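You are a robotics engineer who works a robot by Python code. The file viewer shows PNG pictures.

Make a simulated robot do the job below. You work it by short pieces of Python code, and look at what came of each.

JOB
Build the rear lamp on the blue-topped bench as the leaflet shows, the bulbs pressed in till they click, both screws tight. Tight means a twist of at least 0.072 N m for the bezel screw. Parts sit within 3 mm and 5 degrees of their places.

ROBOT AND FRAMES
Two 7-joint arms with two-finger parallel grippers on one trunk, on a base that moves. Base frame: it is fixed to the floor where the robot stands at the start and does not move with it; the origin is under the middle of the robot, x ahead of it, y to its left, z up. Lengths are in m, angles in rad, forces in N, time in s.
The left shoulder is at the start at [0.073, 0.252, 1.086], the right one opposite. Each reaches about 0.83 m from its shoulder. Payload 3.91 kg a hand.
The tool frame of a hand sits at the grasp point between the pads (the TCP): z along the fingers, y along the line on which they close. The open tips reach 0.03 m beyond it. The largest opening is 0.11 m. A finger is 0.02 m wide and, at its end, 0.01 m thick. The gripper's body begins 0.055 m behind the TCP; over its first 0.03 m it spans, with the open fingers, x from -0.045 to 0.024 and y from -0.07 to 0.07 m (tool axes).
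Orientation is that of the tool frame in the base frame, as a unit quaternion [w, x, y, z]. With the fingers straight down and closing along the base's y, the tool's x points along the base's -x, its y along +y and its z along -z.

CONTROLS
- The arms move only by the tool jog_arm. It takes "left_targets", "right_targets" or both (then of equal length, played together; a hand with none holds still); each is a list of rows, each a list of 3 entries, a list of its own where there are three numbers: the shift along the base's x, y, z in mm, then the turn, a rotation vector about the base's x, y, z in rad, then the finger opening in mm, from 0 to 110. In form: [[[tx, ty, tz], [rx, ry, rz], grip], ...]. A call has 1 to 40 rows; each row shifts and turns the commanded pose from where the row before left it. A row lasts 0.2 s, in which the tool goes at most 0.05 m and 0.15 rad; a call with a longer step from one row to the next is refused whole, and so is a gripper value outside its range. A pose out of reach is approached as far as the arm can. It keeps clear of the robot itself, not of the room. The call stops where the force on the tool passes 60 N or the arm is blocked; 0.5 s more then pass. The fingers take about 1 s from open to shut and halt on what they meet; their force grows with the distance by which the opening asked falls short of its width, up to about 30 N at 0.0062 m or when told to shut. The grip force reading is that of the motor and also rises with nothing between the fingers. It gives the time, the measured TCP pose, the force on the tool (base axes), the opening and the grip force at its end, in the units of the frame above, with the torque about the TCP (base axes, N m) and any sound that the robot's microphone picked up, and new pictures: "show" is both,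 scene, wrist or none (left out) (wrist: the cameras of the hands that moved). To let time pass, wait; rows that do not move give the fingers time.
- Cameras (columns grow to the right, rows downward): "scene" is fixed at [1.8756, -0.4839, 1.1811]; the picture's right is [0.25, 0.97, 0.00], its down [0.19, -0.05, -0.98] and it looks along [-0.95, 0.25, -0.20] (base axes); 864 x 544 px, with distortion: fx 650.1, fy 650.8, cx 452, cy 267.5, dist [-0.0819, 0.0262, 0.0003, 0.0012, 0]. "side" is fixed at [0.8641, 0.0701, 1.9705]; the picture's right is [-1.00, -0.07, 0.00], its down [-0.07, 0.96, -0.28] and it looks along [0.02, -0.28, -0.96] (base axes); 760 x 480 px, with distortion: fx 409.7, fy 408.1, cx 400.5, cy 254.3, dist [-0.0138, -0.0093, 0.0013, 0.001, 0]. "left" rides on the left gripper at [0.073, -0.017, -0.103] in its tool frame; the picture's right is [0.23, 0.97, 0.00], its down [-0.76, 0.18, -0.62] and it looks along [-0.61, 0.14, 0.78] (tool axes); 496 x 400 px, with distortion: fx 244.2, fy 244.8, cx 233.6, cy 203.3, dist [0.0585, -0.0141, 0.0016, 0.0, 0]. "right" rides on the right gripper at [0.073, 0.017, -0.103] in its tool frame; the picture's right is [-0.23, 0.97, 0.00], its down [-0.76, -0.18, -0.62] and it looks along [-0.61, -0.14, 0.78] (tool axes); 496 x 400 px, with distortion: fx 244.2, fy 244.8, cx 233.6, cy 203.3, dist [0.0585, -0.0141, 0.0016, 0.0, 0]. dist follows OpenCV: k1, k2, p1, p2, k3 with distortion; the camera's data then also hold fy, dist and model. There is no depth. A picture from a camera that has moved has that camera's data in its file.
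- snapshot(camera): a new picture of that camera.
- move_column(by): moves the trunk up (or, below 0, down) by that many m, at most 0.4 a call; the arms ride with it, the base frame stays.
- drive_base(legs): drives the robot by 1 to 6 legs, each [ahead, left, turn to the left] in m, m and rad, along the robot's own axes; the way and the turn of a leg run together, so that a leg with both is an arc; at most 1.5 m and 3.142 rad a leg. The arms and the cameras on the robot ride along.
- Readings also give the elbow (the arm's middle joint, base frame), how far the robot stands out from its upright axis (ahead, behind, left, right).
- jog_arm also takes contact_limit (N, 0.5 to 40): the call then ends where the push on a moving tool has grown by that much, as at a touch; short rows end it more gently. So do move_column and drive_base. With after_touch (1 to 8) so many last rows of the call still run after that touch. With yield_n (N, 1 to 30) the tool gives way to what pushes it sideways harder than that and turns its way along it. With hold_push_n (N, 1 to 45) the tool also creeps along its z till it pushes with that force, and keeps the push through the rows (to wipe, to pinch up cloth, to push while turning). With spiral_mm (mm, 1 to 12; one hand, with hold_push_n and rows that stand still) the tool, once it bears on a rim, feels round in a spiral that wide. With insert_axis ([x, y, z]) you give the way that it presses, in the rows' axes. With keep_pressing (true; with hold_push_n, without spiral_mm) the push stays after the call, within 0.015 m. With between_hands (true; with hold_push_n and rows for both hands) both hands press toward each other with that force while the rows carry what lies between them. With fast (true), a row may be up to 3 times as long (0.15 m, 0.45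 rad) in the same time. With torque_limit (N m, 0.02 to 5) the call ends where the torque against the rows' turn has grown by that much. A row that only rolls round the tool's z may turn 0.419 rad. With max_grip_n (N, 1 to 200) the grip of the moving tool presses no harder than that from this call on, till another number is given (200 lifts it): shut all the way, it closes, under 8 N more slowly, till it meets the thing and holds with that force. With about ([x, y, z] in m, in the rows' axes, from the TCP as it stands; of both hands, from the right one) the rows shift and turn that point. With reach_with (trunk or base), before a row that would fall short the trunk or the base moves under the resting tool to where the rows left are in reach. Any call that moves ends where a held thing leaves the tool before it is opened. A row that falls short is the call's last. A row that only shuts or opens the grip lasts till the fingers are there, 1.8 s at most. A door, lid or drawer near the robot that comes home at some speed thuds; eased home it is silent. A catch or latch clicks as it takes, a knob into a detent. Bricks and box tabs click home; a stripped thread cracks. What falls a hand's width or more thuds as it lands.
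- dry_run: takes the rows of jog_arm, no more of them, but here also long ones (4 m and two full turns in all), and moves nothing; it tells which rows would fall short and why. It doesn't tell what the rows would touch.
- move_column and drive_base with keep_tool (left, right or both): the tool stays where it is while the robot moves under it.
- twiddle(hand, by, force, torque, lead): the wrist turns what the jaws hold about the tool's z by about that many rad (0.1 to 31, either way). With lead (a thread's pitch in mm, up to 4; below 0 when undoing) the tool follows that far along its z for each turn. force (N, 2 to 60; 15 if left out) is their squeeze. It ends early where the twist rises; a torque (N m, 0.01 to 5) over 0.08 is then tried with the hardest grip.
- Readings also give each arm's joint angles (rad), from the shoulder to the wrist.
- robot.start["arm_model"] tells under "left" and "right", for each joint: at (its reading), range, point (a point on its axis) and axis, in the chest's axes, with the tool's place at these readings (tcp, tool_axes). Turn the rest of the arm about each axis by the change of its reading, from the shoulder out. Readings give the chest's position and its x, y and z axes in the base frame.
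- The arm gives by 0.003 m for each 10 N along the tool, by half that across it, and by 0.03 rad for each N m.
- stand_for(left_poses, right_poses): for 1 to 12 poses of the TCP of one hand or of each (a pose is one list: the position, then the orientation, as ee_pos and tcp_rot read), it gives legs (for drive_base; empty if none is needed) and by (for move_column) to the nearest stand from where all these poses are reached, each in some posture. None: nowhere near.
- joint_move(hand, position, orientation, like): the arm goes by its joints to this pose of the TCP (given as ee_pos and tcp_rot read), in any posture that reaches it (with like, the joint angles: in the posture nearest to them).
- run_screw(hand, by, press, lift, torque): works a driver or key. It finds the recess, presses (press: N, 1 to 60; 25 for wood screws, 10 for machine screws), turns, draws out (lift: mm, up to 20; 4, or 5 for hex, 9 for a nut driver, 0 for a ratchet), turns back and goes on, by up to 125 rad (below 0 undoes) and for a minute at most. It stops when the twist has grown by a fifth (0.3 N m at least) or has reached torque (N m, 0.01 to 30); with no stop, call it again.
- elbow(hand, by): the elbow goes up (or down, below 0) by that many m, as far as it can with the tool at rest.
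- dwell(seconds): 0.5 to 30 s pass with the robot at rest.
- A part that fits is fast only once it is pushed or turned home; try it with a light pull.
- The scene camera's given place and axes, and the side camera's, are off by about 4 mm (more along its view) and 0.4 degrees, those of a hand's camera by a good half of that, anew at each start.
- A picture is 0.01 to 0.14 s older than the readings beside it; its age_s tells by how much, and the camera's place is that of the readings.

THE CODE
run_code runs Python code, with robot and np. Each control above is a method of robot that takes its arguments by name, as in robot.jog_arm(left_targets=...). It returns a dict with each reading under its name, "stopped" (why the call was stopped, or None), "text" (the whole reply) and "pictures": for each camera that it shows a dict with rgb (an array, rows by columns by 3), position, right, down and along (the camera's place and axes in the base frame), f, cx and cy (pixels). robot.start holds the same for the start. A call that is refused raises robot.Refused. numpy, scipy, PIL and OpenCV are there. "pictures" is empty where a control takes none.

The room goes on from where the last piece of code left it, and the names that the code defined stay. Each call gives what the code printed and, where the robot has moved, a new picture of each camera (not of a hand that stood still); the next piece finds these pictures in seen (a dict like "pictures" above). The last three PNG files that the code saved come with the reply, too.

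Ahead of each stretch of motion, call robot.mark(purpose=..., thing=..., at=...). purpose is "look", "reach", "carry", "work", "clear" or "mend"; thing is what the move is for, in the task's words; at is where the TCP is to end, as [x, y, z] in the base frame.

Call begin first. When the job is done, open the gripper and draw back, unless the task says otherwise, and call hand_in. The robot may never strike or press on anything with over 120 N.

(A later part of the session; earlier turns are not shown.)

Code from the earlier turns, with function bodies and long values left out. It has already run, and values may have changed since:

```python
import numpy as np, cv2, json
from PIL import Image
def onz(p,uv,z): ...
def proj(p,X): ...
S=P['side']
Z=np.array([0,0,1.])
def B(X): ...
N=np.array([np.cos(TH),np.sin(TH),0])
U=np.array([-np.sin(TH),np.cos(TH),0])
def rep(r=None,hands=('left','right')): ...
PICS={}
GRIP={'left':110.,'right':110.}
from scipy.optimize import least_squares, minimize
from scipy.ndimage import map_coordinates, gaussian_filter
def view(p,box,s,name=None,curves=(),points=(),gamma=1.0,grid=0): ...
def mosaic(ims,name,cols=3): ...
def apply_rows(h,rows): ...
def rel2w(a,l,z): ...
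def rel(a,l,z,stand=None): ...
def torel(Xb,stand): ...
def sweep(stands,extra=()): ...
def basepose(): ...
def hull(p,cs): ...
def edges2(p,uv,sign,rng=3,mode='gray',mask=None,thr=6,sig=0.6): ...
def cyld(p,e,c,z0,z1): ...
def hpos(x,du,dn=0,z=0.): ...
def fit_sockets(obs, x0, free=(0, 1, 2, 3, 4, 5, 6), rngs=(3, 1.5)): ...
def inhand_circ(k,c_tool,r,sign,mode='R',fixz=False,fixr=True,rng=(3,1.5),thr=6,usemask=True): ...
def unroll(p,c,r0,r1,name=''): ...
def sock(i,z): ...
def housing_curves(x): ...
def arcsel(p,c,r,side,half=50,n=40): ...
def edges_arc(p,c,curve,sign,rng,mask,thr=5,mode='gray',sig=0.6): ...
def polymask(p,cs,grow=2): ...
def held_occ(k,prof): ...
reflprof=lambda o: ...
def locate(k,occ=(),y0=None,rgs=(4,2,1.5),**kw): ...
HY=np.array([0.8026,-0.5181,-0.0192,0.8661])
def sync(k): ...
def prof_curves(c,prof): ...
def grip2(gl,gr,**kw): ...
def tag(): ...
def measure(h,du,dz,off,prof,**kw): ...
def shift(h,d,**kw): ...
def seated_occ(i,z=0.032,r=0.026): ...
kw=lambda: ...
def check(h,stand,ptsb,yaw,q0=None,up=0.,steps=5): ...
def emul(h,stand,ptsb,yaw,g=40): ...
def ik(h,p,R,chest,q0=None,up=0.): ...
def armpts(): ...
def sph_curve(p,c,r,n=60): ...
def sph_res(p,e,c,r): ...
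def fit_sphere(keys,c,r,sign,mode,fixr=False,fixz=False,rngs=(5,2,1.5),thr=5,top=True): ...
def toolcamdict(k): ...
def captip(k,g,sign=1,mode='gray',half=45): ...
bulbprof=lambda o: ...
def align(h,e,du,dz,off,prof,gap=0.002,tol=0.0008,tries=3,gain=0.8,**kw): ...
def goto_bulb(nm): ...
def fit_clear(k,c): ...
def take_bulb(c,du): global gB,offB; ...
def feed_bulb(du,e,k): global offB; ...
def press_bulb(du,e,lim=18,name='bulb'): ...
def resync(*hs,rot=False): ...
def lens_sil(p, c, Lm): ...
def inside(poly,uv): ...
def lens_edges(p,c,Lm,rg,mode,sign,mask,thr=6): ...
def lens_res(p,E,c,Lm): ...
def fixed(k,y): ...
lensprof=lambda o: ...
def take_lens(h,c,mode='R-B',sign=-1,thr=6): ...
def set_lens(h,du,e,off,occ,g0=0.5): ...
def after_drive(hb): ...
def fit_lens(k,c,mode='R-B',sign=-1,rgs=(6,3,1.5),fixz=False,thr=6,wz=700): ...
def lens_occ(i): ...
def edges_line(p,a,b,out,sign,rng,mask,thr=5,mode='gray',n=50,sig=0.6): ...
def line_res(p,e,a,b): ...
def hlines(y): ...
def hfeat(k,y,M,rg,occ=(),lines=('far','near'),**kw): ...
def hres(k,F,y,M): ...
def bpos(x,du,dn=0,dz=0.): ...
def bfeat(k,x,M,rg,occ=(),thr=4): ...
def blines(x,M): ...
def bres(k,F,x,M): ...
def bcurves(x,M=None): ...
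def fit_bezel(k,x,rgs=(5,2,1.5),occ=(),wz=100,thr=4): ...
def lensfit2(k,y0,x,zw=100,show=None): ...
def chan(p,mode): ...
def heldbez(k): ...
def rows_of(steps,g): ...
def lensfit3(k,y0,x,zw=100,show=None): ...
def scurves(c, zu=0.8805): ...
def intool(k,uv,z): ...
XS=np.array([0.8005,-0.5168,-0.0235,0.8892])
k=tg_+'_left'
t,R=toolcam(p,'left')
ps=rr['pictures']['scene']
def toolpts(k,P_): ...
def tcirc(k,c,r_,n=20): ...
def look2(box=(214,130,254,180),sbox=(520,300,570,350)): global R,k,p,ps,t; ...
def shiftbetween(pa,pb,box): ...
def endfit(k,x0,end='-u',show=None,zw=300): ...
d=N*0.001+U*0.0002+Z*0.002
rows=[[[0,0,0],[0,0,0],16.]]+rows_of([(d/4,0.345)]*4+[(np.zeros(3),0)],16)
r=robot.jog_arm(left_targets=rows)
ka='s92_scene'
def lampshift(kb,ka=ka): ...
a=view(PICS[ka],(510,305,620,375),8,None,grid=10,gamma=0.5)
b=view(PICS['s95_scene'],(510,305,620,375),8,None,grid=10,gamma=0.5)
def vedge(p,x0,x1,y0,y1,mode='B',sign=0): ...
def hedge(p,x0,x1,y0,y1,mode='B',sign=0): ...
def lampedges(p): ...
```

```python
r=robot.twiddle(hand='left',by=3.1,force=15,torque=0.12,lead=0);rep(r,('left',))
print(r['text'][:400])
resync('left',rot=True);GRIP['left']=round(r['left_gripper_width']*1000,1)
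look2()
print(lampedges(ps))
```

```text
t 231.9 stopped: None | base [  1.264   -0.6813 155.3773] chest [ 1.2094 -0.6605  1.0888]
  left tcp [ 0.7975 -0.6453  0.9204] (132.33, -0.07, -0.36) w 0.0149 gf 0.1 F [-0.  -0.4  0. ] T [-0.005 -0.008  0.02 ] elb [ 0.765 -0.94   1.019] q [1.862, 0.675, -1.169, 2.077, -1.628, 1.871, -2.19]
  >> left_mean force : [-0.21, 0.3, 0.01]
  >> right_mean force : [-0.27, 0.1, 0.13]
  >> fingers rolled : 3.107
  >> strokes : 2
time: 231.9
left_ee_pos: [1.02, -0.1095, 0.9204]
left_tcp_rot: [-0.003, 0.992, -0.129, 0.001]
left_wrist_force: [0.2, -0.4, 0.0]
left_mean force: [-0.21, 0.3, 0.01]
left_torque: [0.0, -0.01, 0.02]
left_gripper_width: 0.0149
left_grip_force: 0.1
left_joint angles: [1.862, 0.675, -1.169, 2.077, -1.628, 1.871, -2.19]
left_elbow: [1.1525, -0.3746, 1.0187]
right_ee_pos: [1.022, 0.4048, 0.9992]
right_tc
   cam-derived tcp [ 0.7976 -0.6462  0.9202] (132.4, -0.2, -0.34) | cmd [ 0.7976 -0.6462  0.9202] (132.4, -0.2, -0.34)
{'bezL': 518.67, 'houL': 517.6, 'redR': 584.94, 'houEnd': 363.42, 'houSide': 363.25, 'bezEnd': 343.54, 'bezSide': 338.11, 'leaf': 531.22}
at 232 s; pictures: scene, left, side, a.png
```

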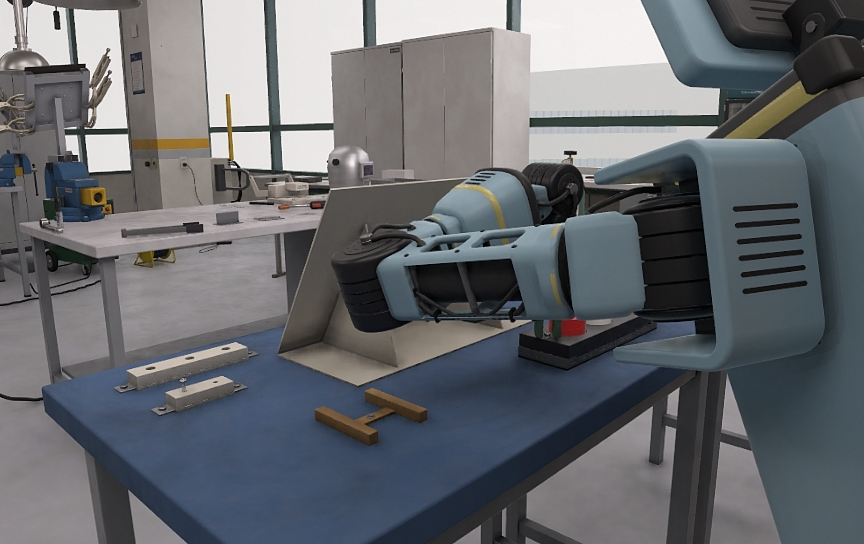

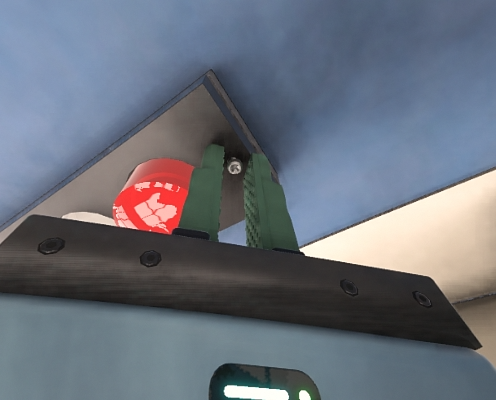

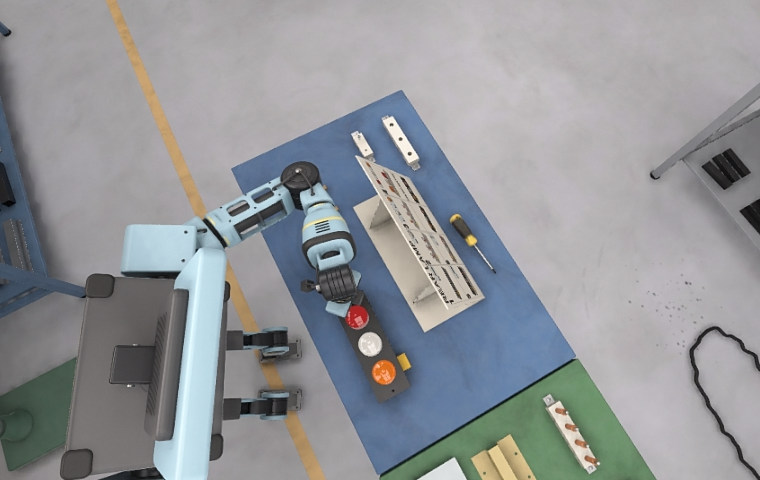

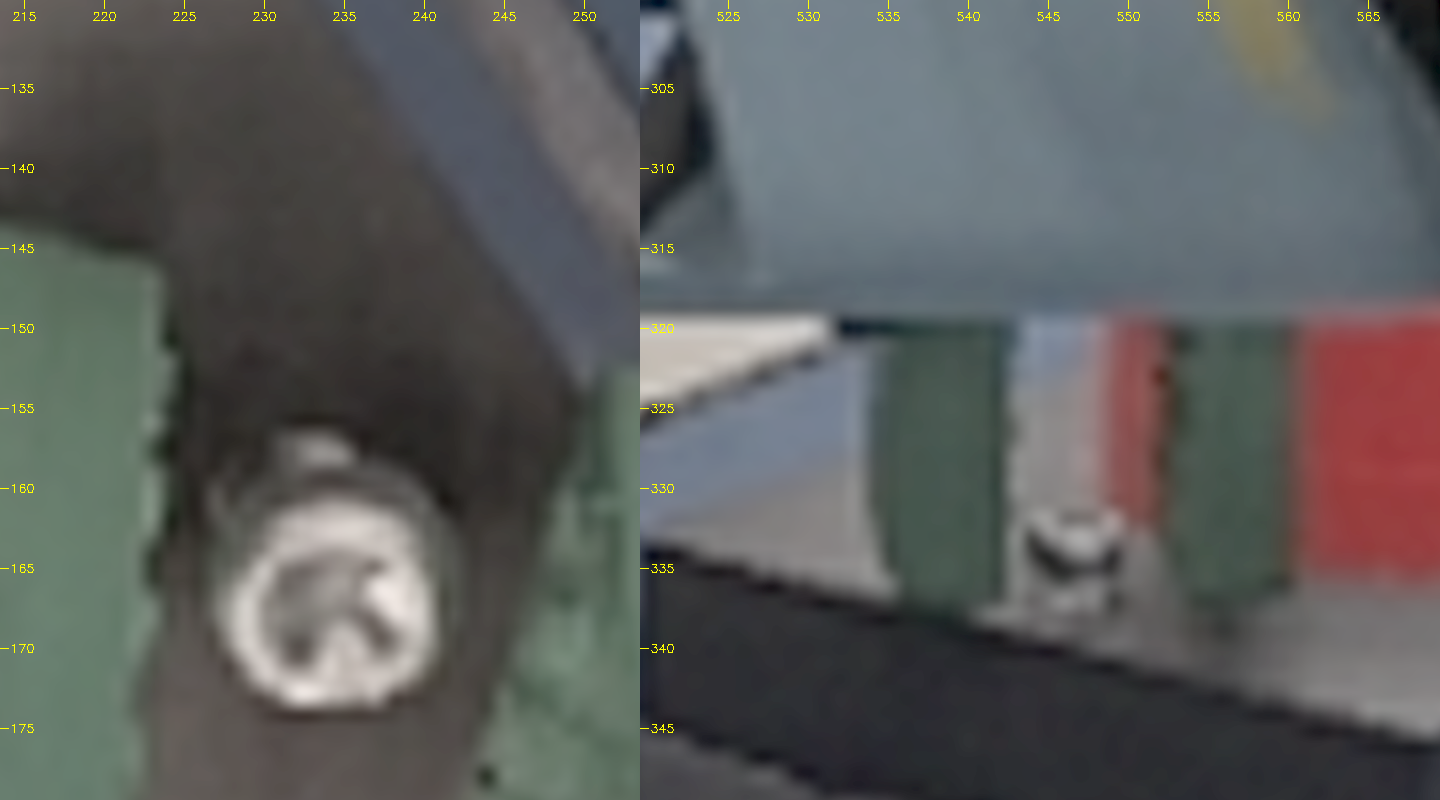

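```python
r=robot.twiddle(hand='left',by=12.5,force=15,torque=0.12,lead=0);rep(r,('left',))
resync('left',rot=True);GRIP['left']=round(r['left_gripper_width']*1000,1)
look2()
print(lampedges(ps))
```

```text
t 273.7 stopped: None | base [  1.264   -0.6813 155.3773] chest [ 1.2094 -0.6605  1.0888]
  left tcp [ 0.7988 -0.6468  0.9169] (135.67, -0.08, -0.35) w 0.015 gf 0.0 F [ 0.5 -0.1 -1.1] T [-0.008  0.005  0.   ] elb [ 0.768 -0.938  1.002] q [1.794, 0.654, -1.094, 2.08, -1.663, 1.929, -2.142]
  >> left_mean force : [-0.04, -0.03, -0.11]
  >> right_mean force : [-0.14, -0.01, -0.16]
  >> fingers rolled : 12.497
  >> strokes : 5
   cam-derived tcp [ 0.7982 -0.646   0.9184] (135.41, -0.16, -0.27) | cmd [ 0.7982 -0.646   0.9184] (135.41, -0.16, -0.27)
{'bezL': 518.96, 'houL': 517.65, 'redR': 584.94, 'houEnd': 363.45, 'houSide': 363.76, 'bezEnd': 343.52, 'bezSide': 338.18, 'leaf': 537.26}
at 274 s; pictures: scene, left, side, a.png
```

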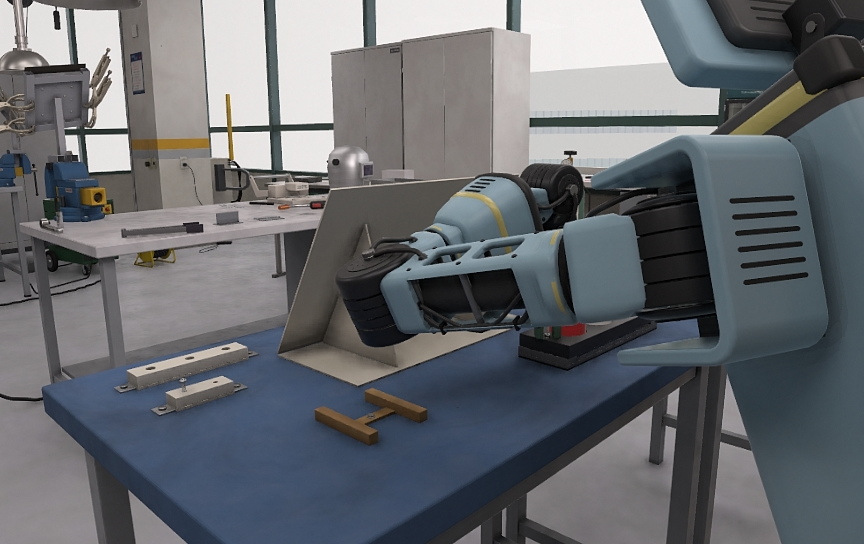

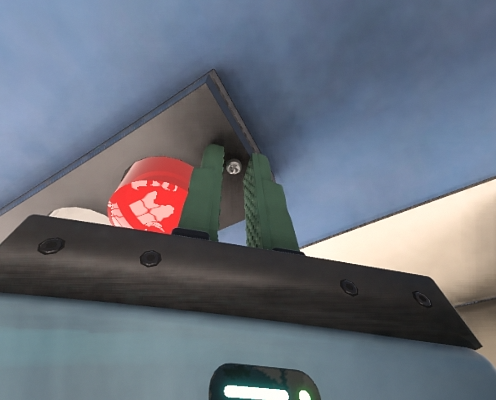

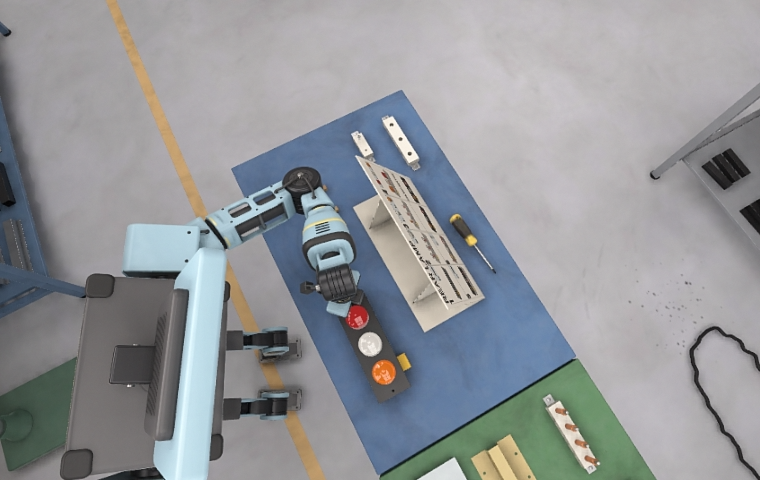

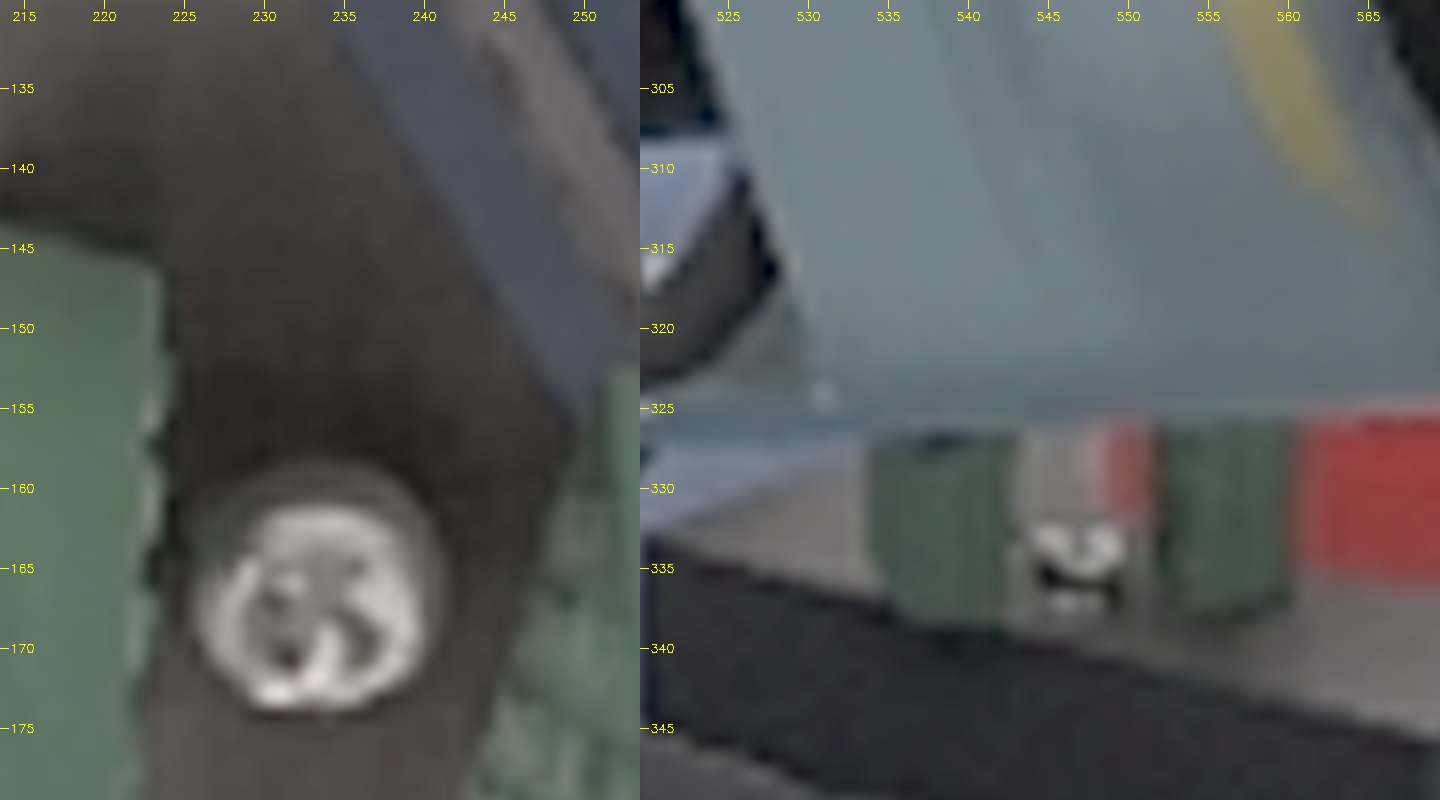

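```python
imgs=[robot.snapshot(camera='side')['pictures']['side'] for i in range(6)]
pn=dict(imgs[0]);pn['rgb']=np.mean([q['rgb'] for q in imgs],0).astype(np.uint8)
a=view(S,(370,345,425,405),11,None,grid=10,gamma=0.6);b=view(pn,(370,345,425,405),11,None,grid=10,gamma=0.6)
Image.fromarray(np.hstack([a,b])).save('a.png')
def darkspot(p,uv,r_=3.5):
    g=p['rgb'].astype(float).mean(2);x0,y0=int(round(uv[0])),int(round(uv[1]));yy,xx=np.mgrid[y0-4:y0+5,x0-4:x0+5];G=g[y0-4:y0+5,x0-4:x0+5];m=np.hypot(xx-uv[0],yy-uv[1])<r_
    f=lambda v:(v[2]-v[3]*np.exp(-((xx-v[0])**2+(yy-v[1])**2)/(2*v[4]**2))-G)[m]
    return least_squares(f,[uv[0],uv[1],np.median(G),40,1.],loss='soft_l1',f_scale=4).x
def yellow(p):
    a=p['rgb'][350:374,394:416].astype(float);w=np.clip(((a[...,0]+a[...,1])/2-a[...,2]),0,None);w=np.clip(w/np.percentile(w,90),0,1)*(a[...,1]>0.75*a[...,0]);yy,xx=np.mgrid[350:374,394:416];return np.array([(w*xx).sum(),(w*yy).sum()])/w.sum(),w.sum()
print(proj(S,hpos(HY,0.128,0,0.870)),proj(S,hpos(HY,0.128,0,0.889)))
print(yellow(S),yellow(pn),darkspot(pn,(392.6,390)))
print([k_ for k_ in PICS if k_.endswith('side')][-12:])
```

```text
[[390.1175 390.1482]] [[389.9327 390.415 ]]
(array([403.3771, 361.2237]), np.float64(133.90878263818243)) (array([403.3235, 361.6481]), np.float64(134.37710898312815)) [392.6843 390.2985  89.6591  84.7904   0.804 ]
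['s0_side', 's1_side', 's4_side', 's5_side', 's9f_side', 's10f_side', 's28_side', 's31f_side']
at 274 s; pictures: a.png
```

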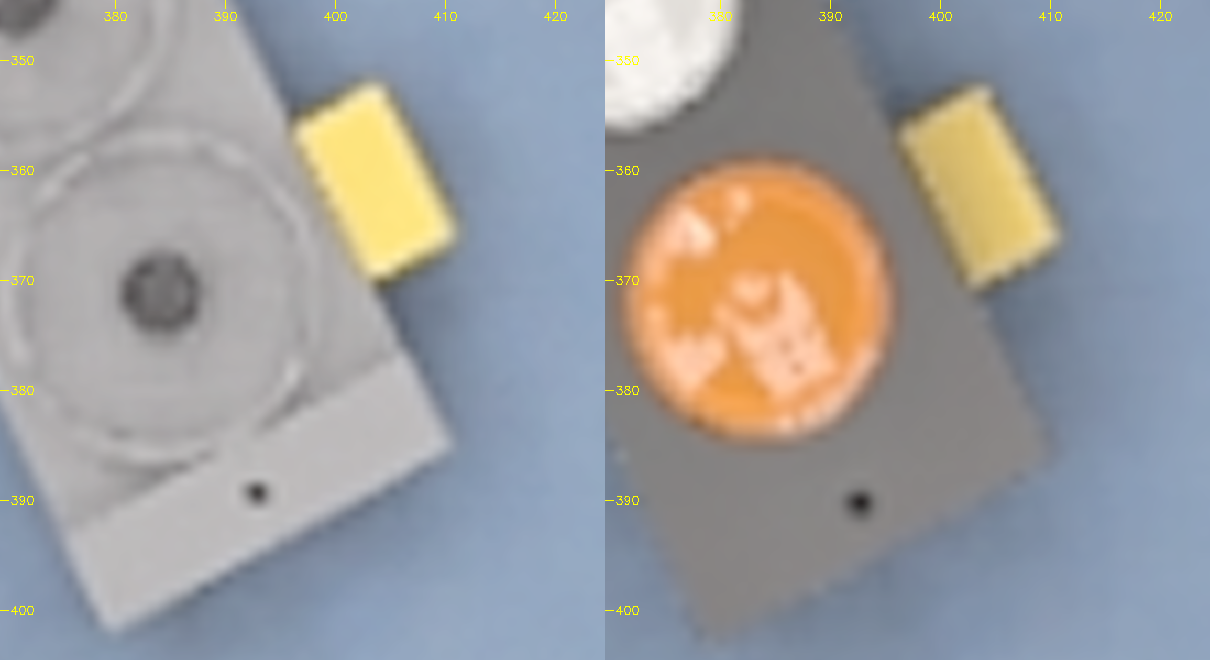

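```python
hs=darkspot(S,(392.8,389.3));print(hs)
for kk in('s1_side','s4_side','s5_side'): print(kk,darkspot(PICS[kk],(392.8,389.3))[:2],yellow(PICS[kk])[0])
def h2off(pn):
    dt=yellow(pn)[0]-yellow(S)[0];hb=darkspot(pn,(392.6,390.2))[:2]
    return (B(onz(S,hb-dt,0.889)-onz(S,hs[:2],0.870))*1000).round(2),(B(onz(S,yellow(pn)[0],0.87)-onz(S,yellow(S)[0],0.87))*1000).round(2)
print('bezel hole - housing hole; tab shift (mm)',h2off(pn))
for q in imgs[:3]: print(h2off(q))
```

```text
[392.9664 389.4526 154.4654  63.1813   0.838 ]
s1_side [392.9688 389.4318] [403.356  361.2072]
s4_side [392.965  389.4314] [403.3527 361.2046]
s5_side [392.9074 389.3645] [403.3492 361.2012]
bezel hole - housing hole; tab shift (mm) (array([ 0.4 ,  0.24, 19.  ]), array([0.64, 0.87, 0.  ]))
(array([ 0.39,  0.27, 19.  ]), array([0.66, 0.86, 0.  ]))
(array([ 0.39,  0.26, 19.  ]), array([0.64, 0.87, 0.  ]))
(array([ 0.39,  0.23, 19.  ]), array([0.65, 0.88, 0.  ]))
at 274 s; pictures: none, as the robot has not moved
```

```python
for kk in('s96_left','s97_left'):
    xe=endfit(kk,XS,show='b.png',zw=10)
a=[view(PICS['s%d_scene'%i],(532,324,562,344),24,None,grid=5,gamma=0.6) for i in(93,95,96,97)]
mosaic(a,'a.png',2)
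```

```text
s96_left bezel [ 0.8013 -0.5177 -0.0191  0.889 ] [('+n', 68), ('-n', 9), ('-u', 20)] 0.038 | hole [ 0.7989 -0.6457  0.889 ] in tool mm [ 0.36 -1.14 31.21] px [231.8 161.7] hole-tcp bench mm [  1.3    0.55 -31.2 ]
s97_left bezel [ 0.8019 -0.5168 -0.0179  0.8887] [('+n', 70), ('-n', 9), ('-u', 20)] 0.011 | hole [ 0.7996 -0.6448  0.8887] in tool mm [ 0.08 -1.68 29.76] px [230.8 163.1] hole-tcp bench mm [  1.4    1.17 -29.75]
at 274 s; pictures: b.png, a.png
```

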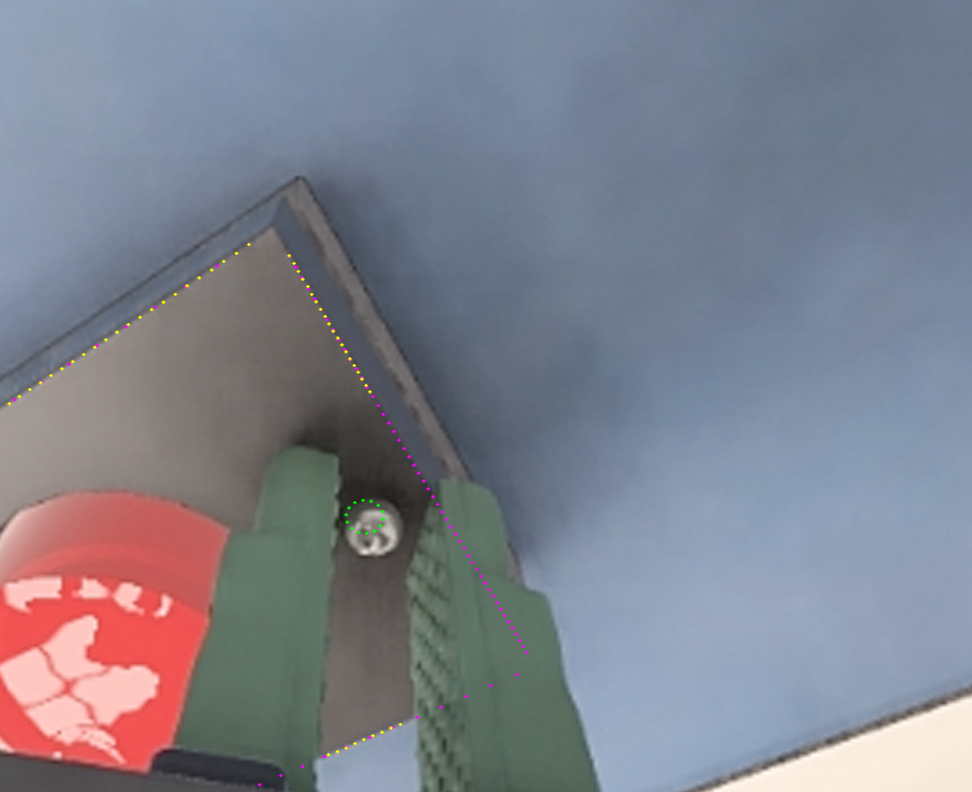

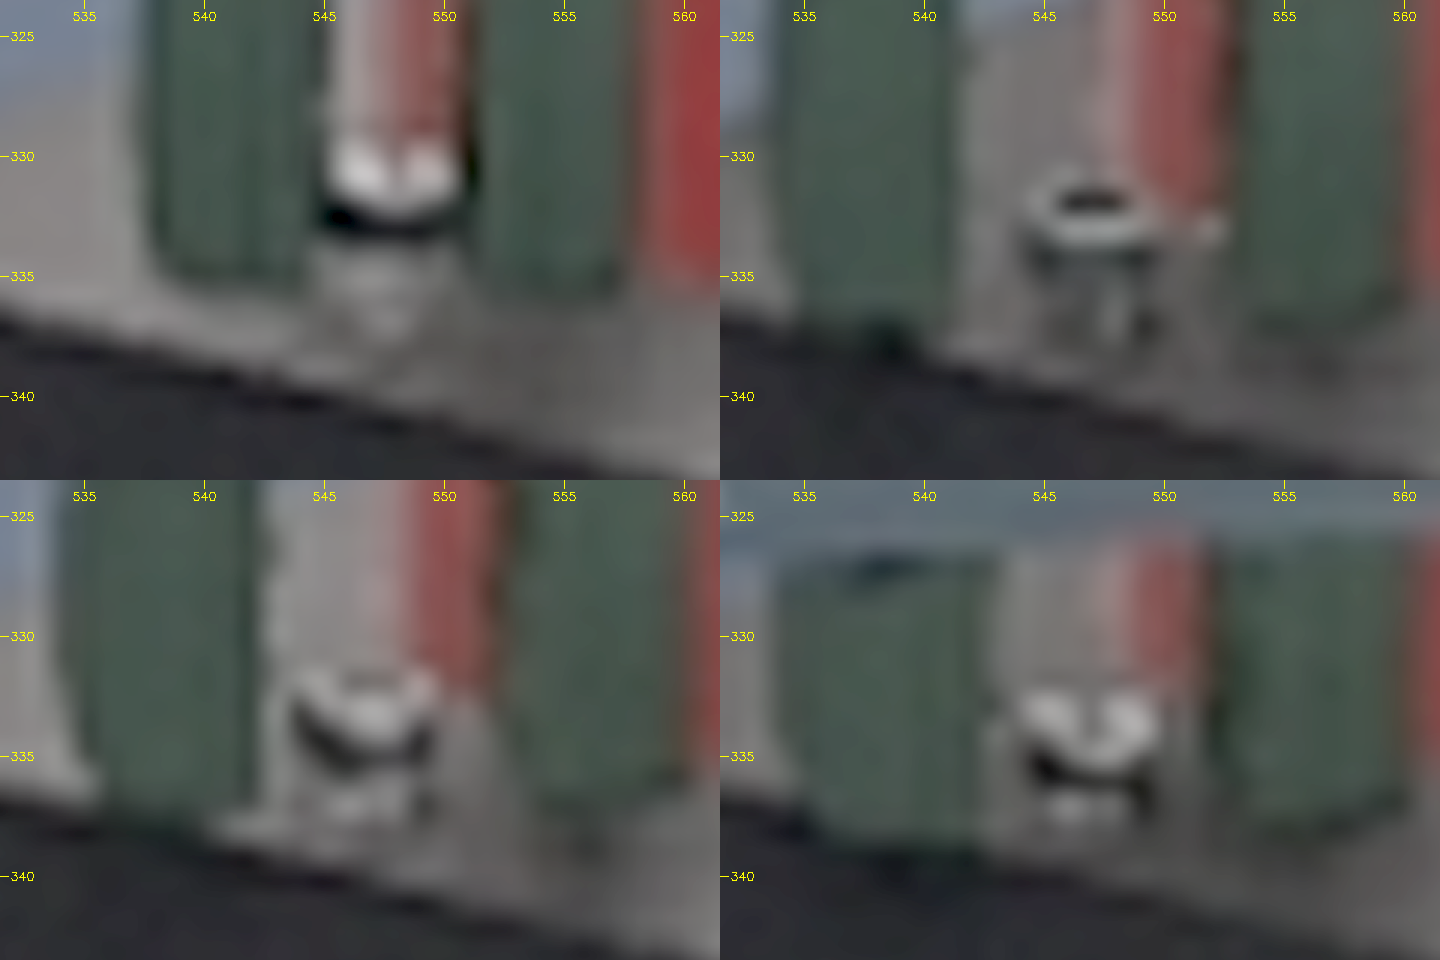

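```python
d=Z*0.003+N*0.0001+U*0.0004
rows=rows_of([(d/3,0.39)]*3+[(np.zeros(3),0.39)]*5+[(np.zeros(3),0)],GRIP['left'])
r=robot.jog_arm(left_targets=rows,max_grip_n=200);apply_rows('left',rows);rep(r,('left',))
look2(sbox=(528,318,564,348))
xe=endfit(k,XS,zw=10)
```

```text
t 275.8 stopped: None | base [  1.2639  -0.6814 155.3773] chest [ 1.2093 -0.6605  1.0884]
  left tcp [ 0.798  -0.6463  0.9228] (-45.48, 0.03, -0.23) w 0.015 gf 0.1 F [ 0.2  0.5 -0.9] T [ 0.003 -0.014  0.02 ] elb [ 0.761 -0.946  1.054] q [1.998, 0.705, -1.323, 2.082, -1.569, 1.77, 1.0]
  >> left joints allow a turn about the tool's z of : [4.014, -1.92]
   cam-derived tcp [ 0.7983 -0.6468  0.922 ] (-45.51, -0.02, -0.38) | cmd [ 0.7983 -0.6456  0.9214] (-45.82, -0.16, -0.27)
s98_left bezel [ 0.7999 -0.5168 -0.0154  0.8888] [('+n', 22), ('-n', 35), ('-u', 37)] 0.053 | hole [ 0.7979 -0.6448  0.8888] in tool mm [ 1.66  1.4  33.16] px [236.3 159.2] hole-tcp bench mm [ -0.33   2.02 -33.17]
at 276 s; pictures: scene, left, side, a.png
```

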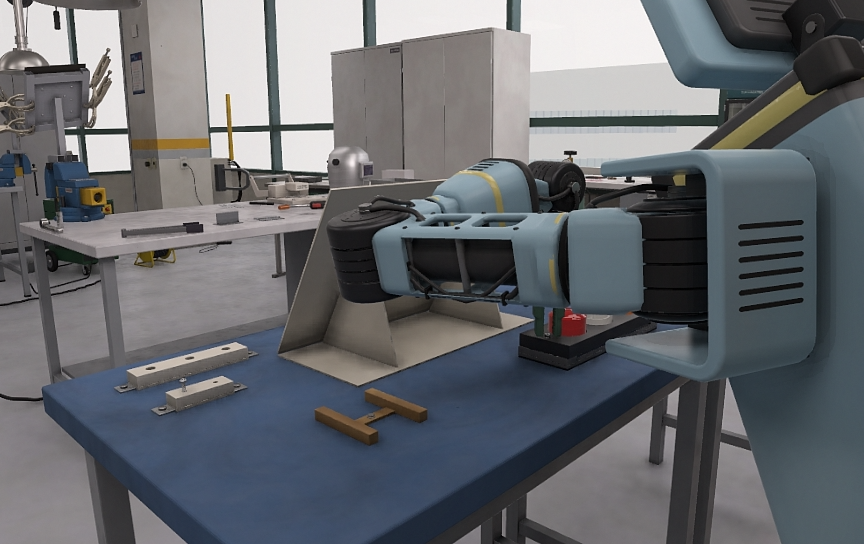

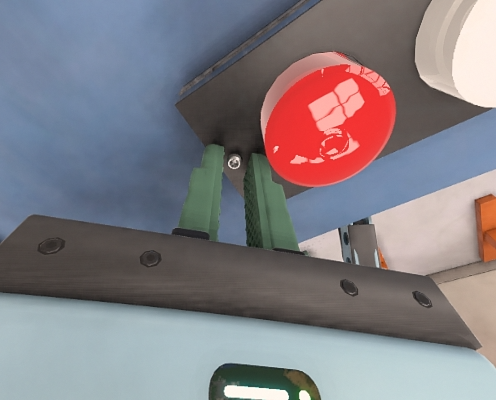

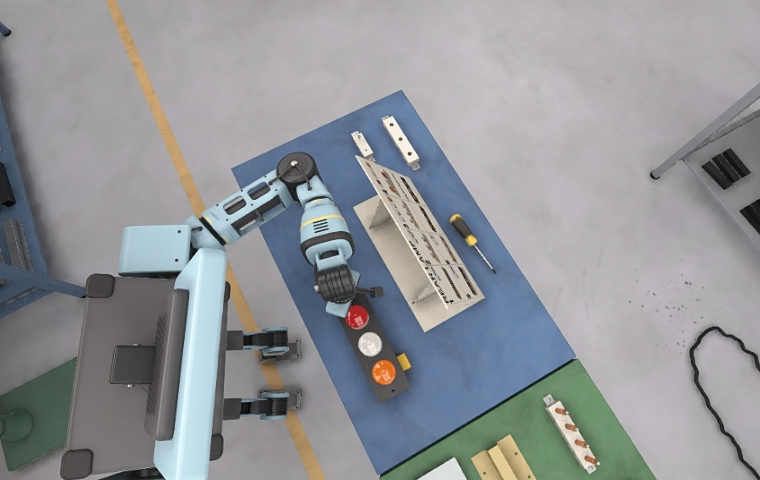

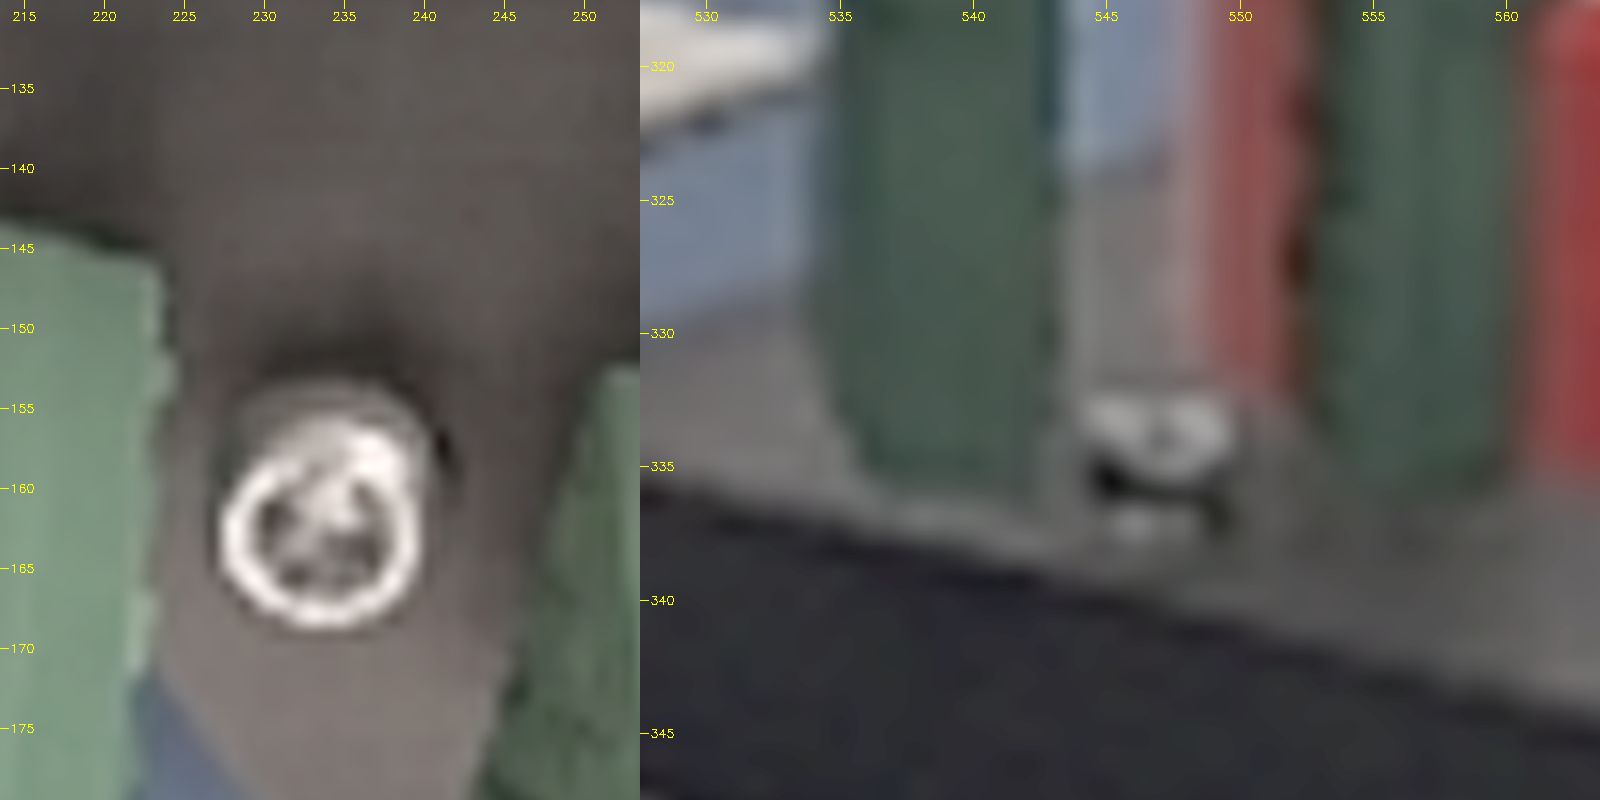

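```python
d=-Z*0.0018-N*0.0007+U*0.0008
rows=rows_of([(d,0),(np.zeros(3),0)],GRIP['left'])
r=robot.jog_arm(left_targets=rows);apply_rows('left',rows);rep(r,('left',))
look2(sbox=(528,318,564,348))
xe=endfit(k,XS,zw=10)
```

```text
t 276.3 stopped: None | base [  1.264   -0.6813 155.3773] chest [ 1.2093 -0.6605  1.0884]
  left tcp [ 0.7982 -0.6447  0.9201] (-45.48, 0.03, -0.23) w 0.015 gf 0.2 F [-0.5 -0.3 -0.5] T [0.   0.   0.03] elb [ 0.762 -0.944  1.053] q [1.995, 0.703, -1.325, 2.077, -1.574, 1.766, 0.995]
  >> left joints allow a turn about the tool's z of : [4.014, -1.92]
   cam-derived tcp [ 0.7977 -0.6456  0.9195] (-45.73, -0.13, -0.34) | cmd [ 0.7976 -0.6448  0.9196] (-45.82, -0.16, -0.27)
s99_left bezel [ 0.8007 -0.5164 -0.0185  0.8886] [('+n', 23), ('-n', 36), ('-u', 38)] 0.048 | hole [ 0.7983 -0.6443  0.8886] in tool mm [ 0.46  1.47 30.88] px [236.  162.7] hole-tcp bench mm [  0.55   1.28 -30.88]
at 276 s; pictures: scene, side, a.png
```

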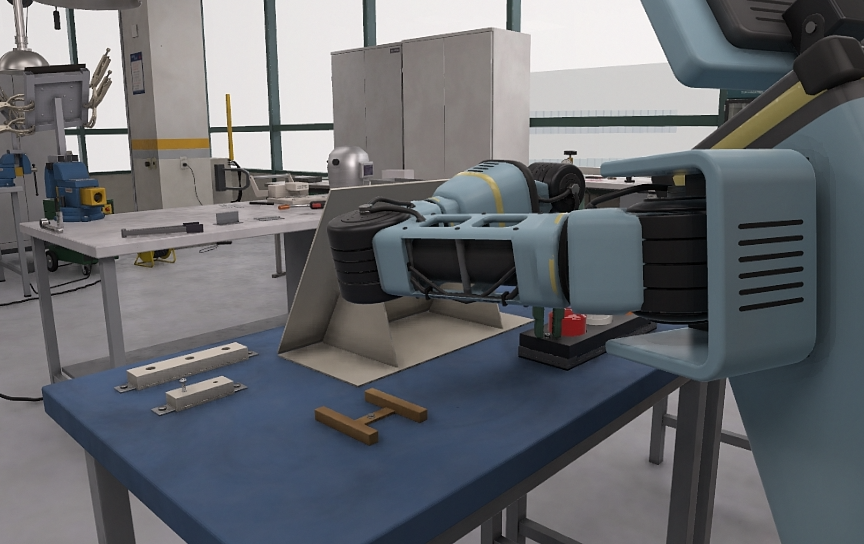

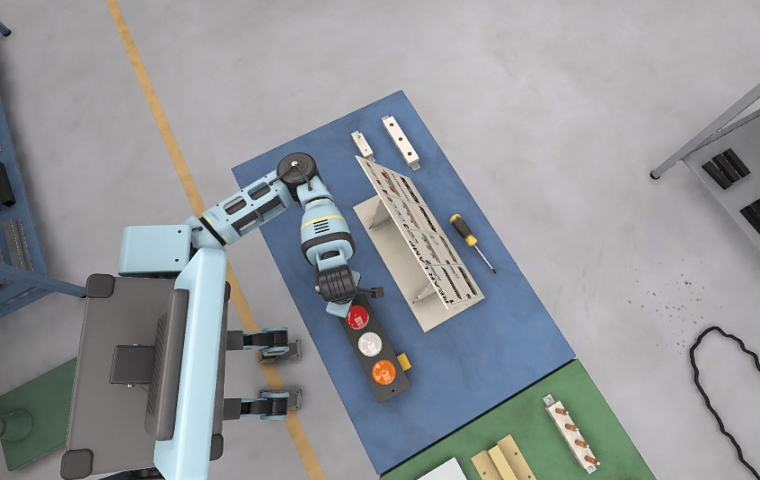

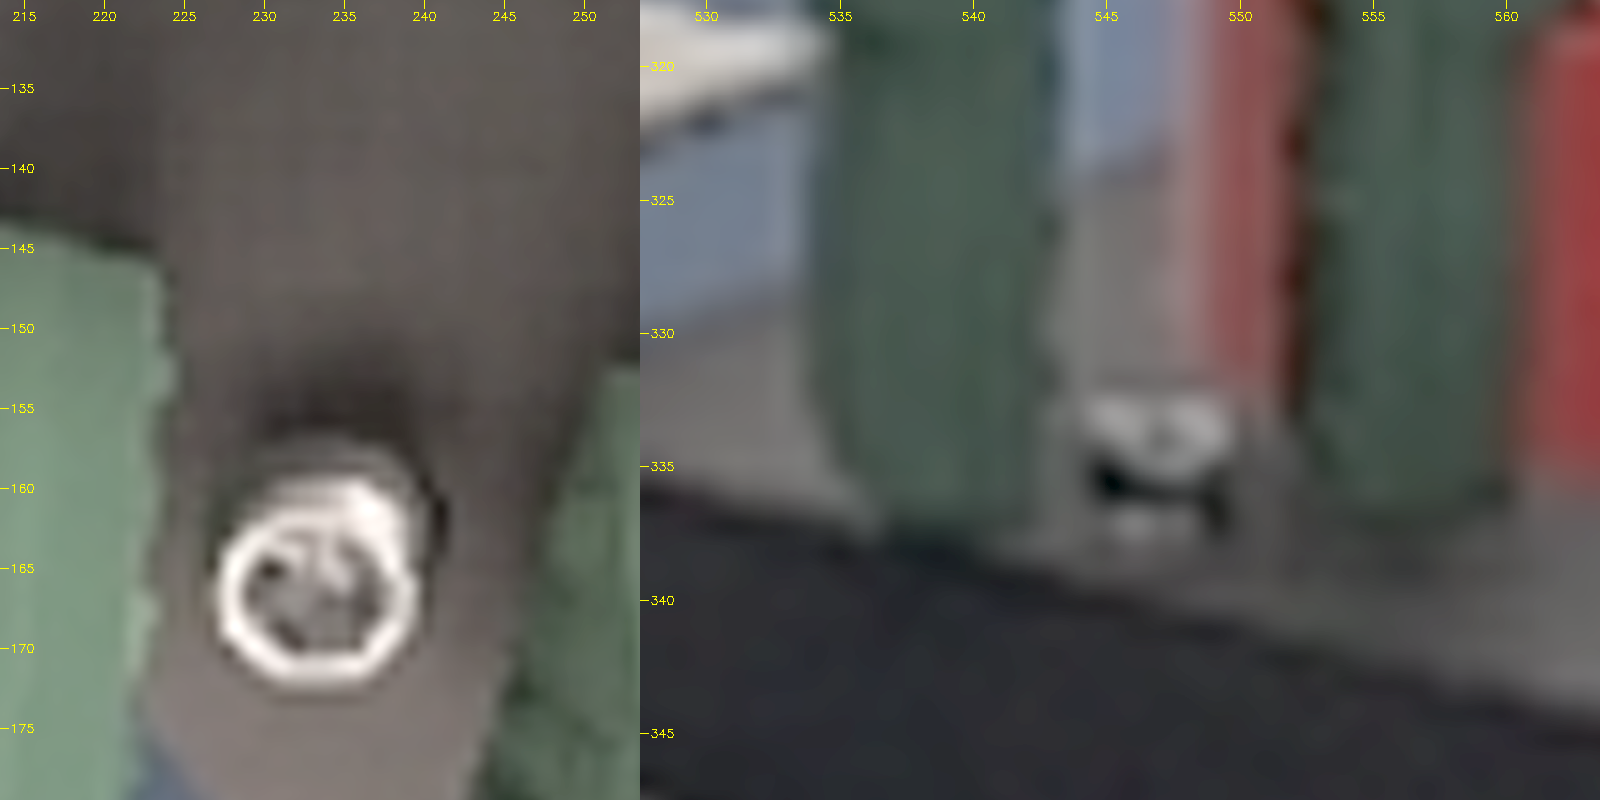

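```python
Z3=np.zeros(3)
def stroke(first=False,n=8,a=0.41,lim=0.06,gn=15,op=15.,d=Z3,back=None):
    rows=[]
    if not first:
        nb=back if back is not None else n*a;m=int(np.ceil(nb/0.41-1e-6))
        rows+=[[[0,0,0],[0,0,0],op]]+rows_of([(d/m,nb/m)]*m+[(Z3,0)],op)
    rows+=[[[0,0,0],[0,0,0],0.]]+rows_of([(Z3,-a)]*n,0)
    r=robot.jog_arm(left_targets=rows,torque_limit=lim,max_grip_n=gn);apply_rows('left',rows);rep(r,('left',))
    if r['stopped']: resync('left',rot=True)
    return r
r=stroke(first=True)
if not r['stopped']: r=stroke()
look2(sbox=(528,318,564,348))
xe=endfit(k,XS,zw=10)
```

```text
t 279.0 stopped: None | base [  1.2639  -0.6814 155.3773] chest [ 1.2093 -0.66    1.0886]
  left tcp [ 0.7966 -0.6461  0.9201] (126.42, 0.08, -0.45) w 0.0079 gf 20.7 F [-1.8 -2.5 -0.6] T [-0.031  0.008  0.03 ] elb [ 0.762 -0.95   1.052] q [1.991, 0.71, -1.321, 2.077, -1.571, 1.758, -2.293]
  >> left joints allow a turn about the tool's z of : [0.698, -5.236]
t 284.2 stopped: None | base [  1.2639  -0.6812 155.3773] chest [ 1.2095 -0.6597  1.089 ]
  left tcp [ 0.7985 -0.6441  0.9213] (126.28, 0.42, -0.39) w 0.0073 gf 23.5 F [-1.6  2.6 -0.3] T [0.06  0.092 0.01 ] elb [ 0.765 -0.946  1.054] q [1.991, 0.709, -1.323, 2.079, -1.574, 1.754, -2.29]
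  >> left joints allow a turn about the tool's z of : [0.698, -5.236]
   cam-derived tcp [ 0.7971 -0.6454  0.9193] (126.33, 0.19, -0.38) | cmd [ 0.7976 -0.6448  0.9196] (126.25, -0.16, -0.27)
Traceback (most recent call last):
  File "code117", line 15, in <module>
    xe=endfit(k,XS,zw=10)
  File "code105", line 15, in endfit
    s=least_squares(lambda v:np.r_[np.concatenate([line_res(p,e,*blines(v,BM)[nm][:2]) for nm,e in F])*1000,(v[3]-x0[3])*zw],x,loss='soft_l1',f_scale=0.2,x_scale=1e-3);x=s.x
  File "code105", line 15, in <lambda>
    s=least_squares(lambda v:np.r_[np.concatenate([line_res(p,e,*blines(v,BM)[nm][:2]) for nm,e in F])*1000,(v[3]-x0[3])*zw],x,loss='soft_l1',f_scale=0.2,x_scale=1e-3);x=s.x
                                   ~~~~~~~~~~~~~~^^^^^^^^^^^^^^^^^^^^^^^^^^^^^^^^^^^^^^^^^^^^^^^^^^^^^
ValueError: need at least one array to concatenate
at 284 s; pictures: scene, left, side, a.png
```

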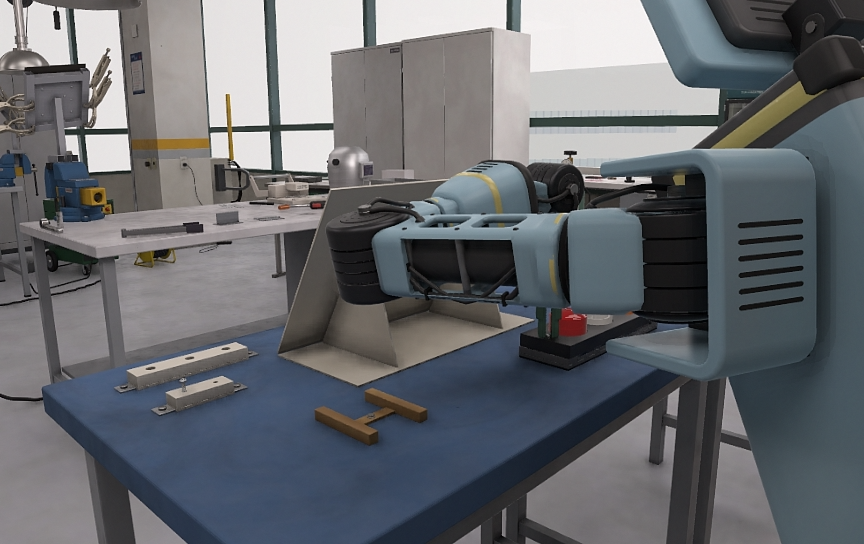

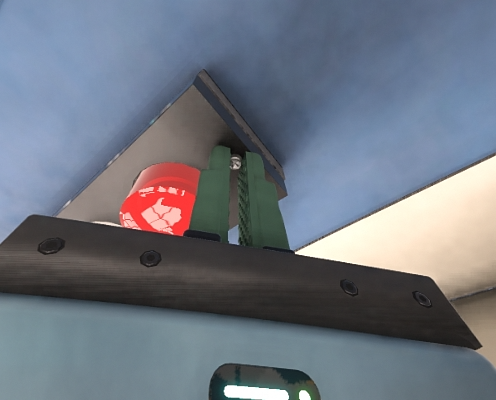

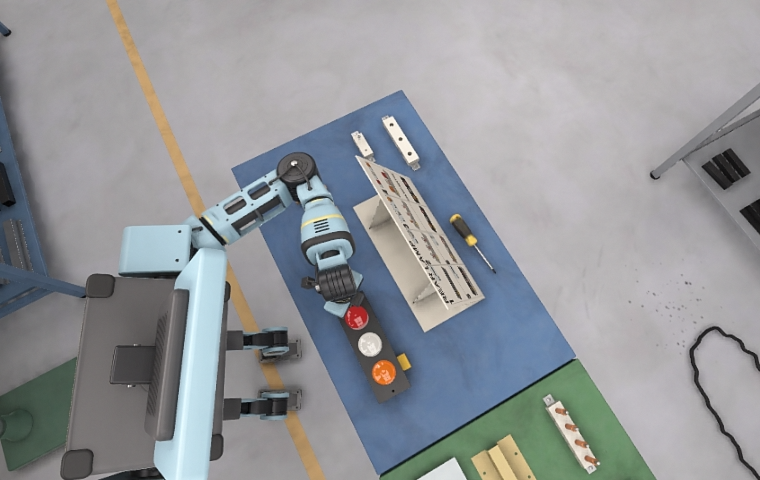

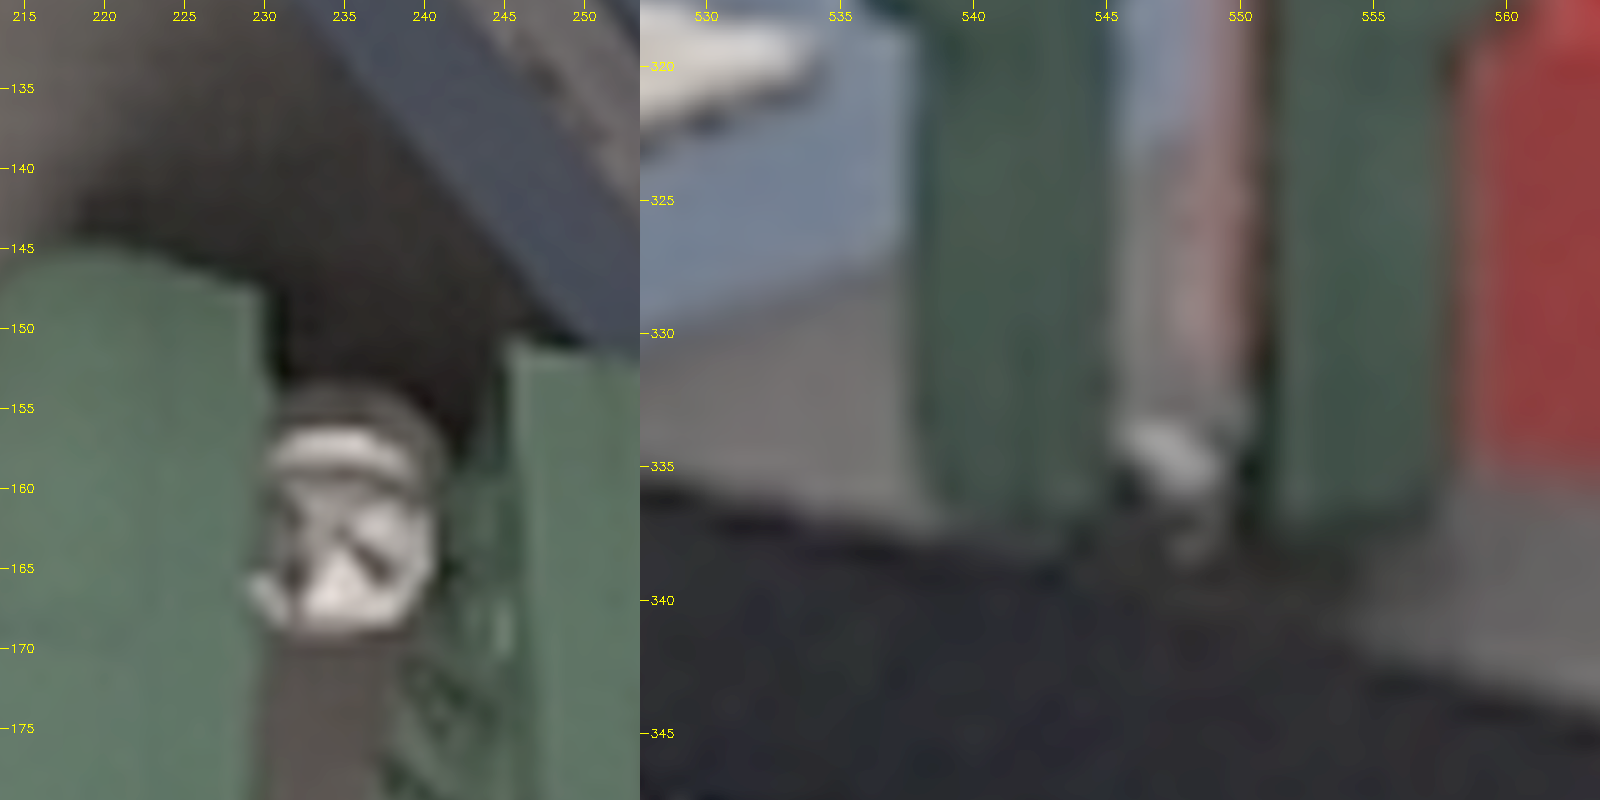

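```python
print(lampedges(ps))
for z in(0.027,0.028): print(intool(k,(234.6,162.2),z))
d=R@np.array([0.0011,0,0]);d[2]=-0.0002
r=stroke(d=d)
look2(sbox=(528,318,564,348))
print(lampedges(ps))
```

```text
{'bezL': 519.53, 'houL': 518.5, 'redR': 585.61, 'houEnd': 363.24, 'houSide': 364.0, 'bezEnd': 343.33, 'bezSide': 338.8, 'leaf': 533.19}
[0.0027 0.0001 0.027 ]
[0.0022 0.0002 0.028 ]
t 289.3 stopped: None | base [  1.264   -0.6813 155.3773] chest [ 1.2096 -0.6598  1.0902]
  left tcp [ 0.798  -0.646   0.9201] (126.42, -0.01, -0.58) w 0.0077 gf 22.0 F [1.1 0.  0.3] T [ 0.014 -0.033 -0.01 ] elb [ 0.764 -0.945  1.052] q [1.991, 0.712, -1.33, 2.077, -1.569, 1.749, -2.292]
  >> left joints allow a turn about the tool's z of : [0.698, -5.236]
   cam-derived tcp [ 0.7982 -0.646   0.9196] (126.34, -0.08, -0.54) | cmd [ 0.7983 -0.6456  0.9194] (126.25, -0.16, -0.27)
{'bezL': 519.49, 'houL': 518.19, 'redR': 585.4, 'houEnd': 363.19, 'houSide': 363.71, 'bezEnd': 343.41, 'bezSide': 338.58, 'leaf': 537.37}
at 289 s; pictures: scene, side, a.png
```

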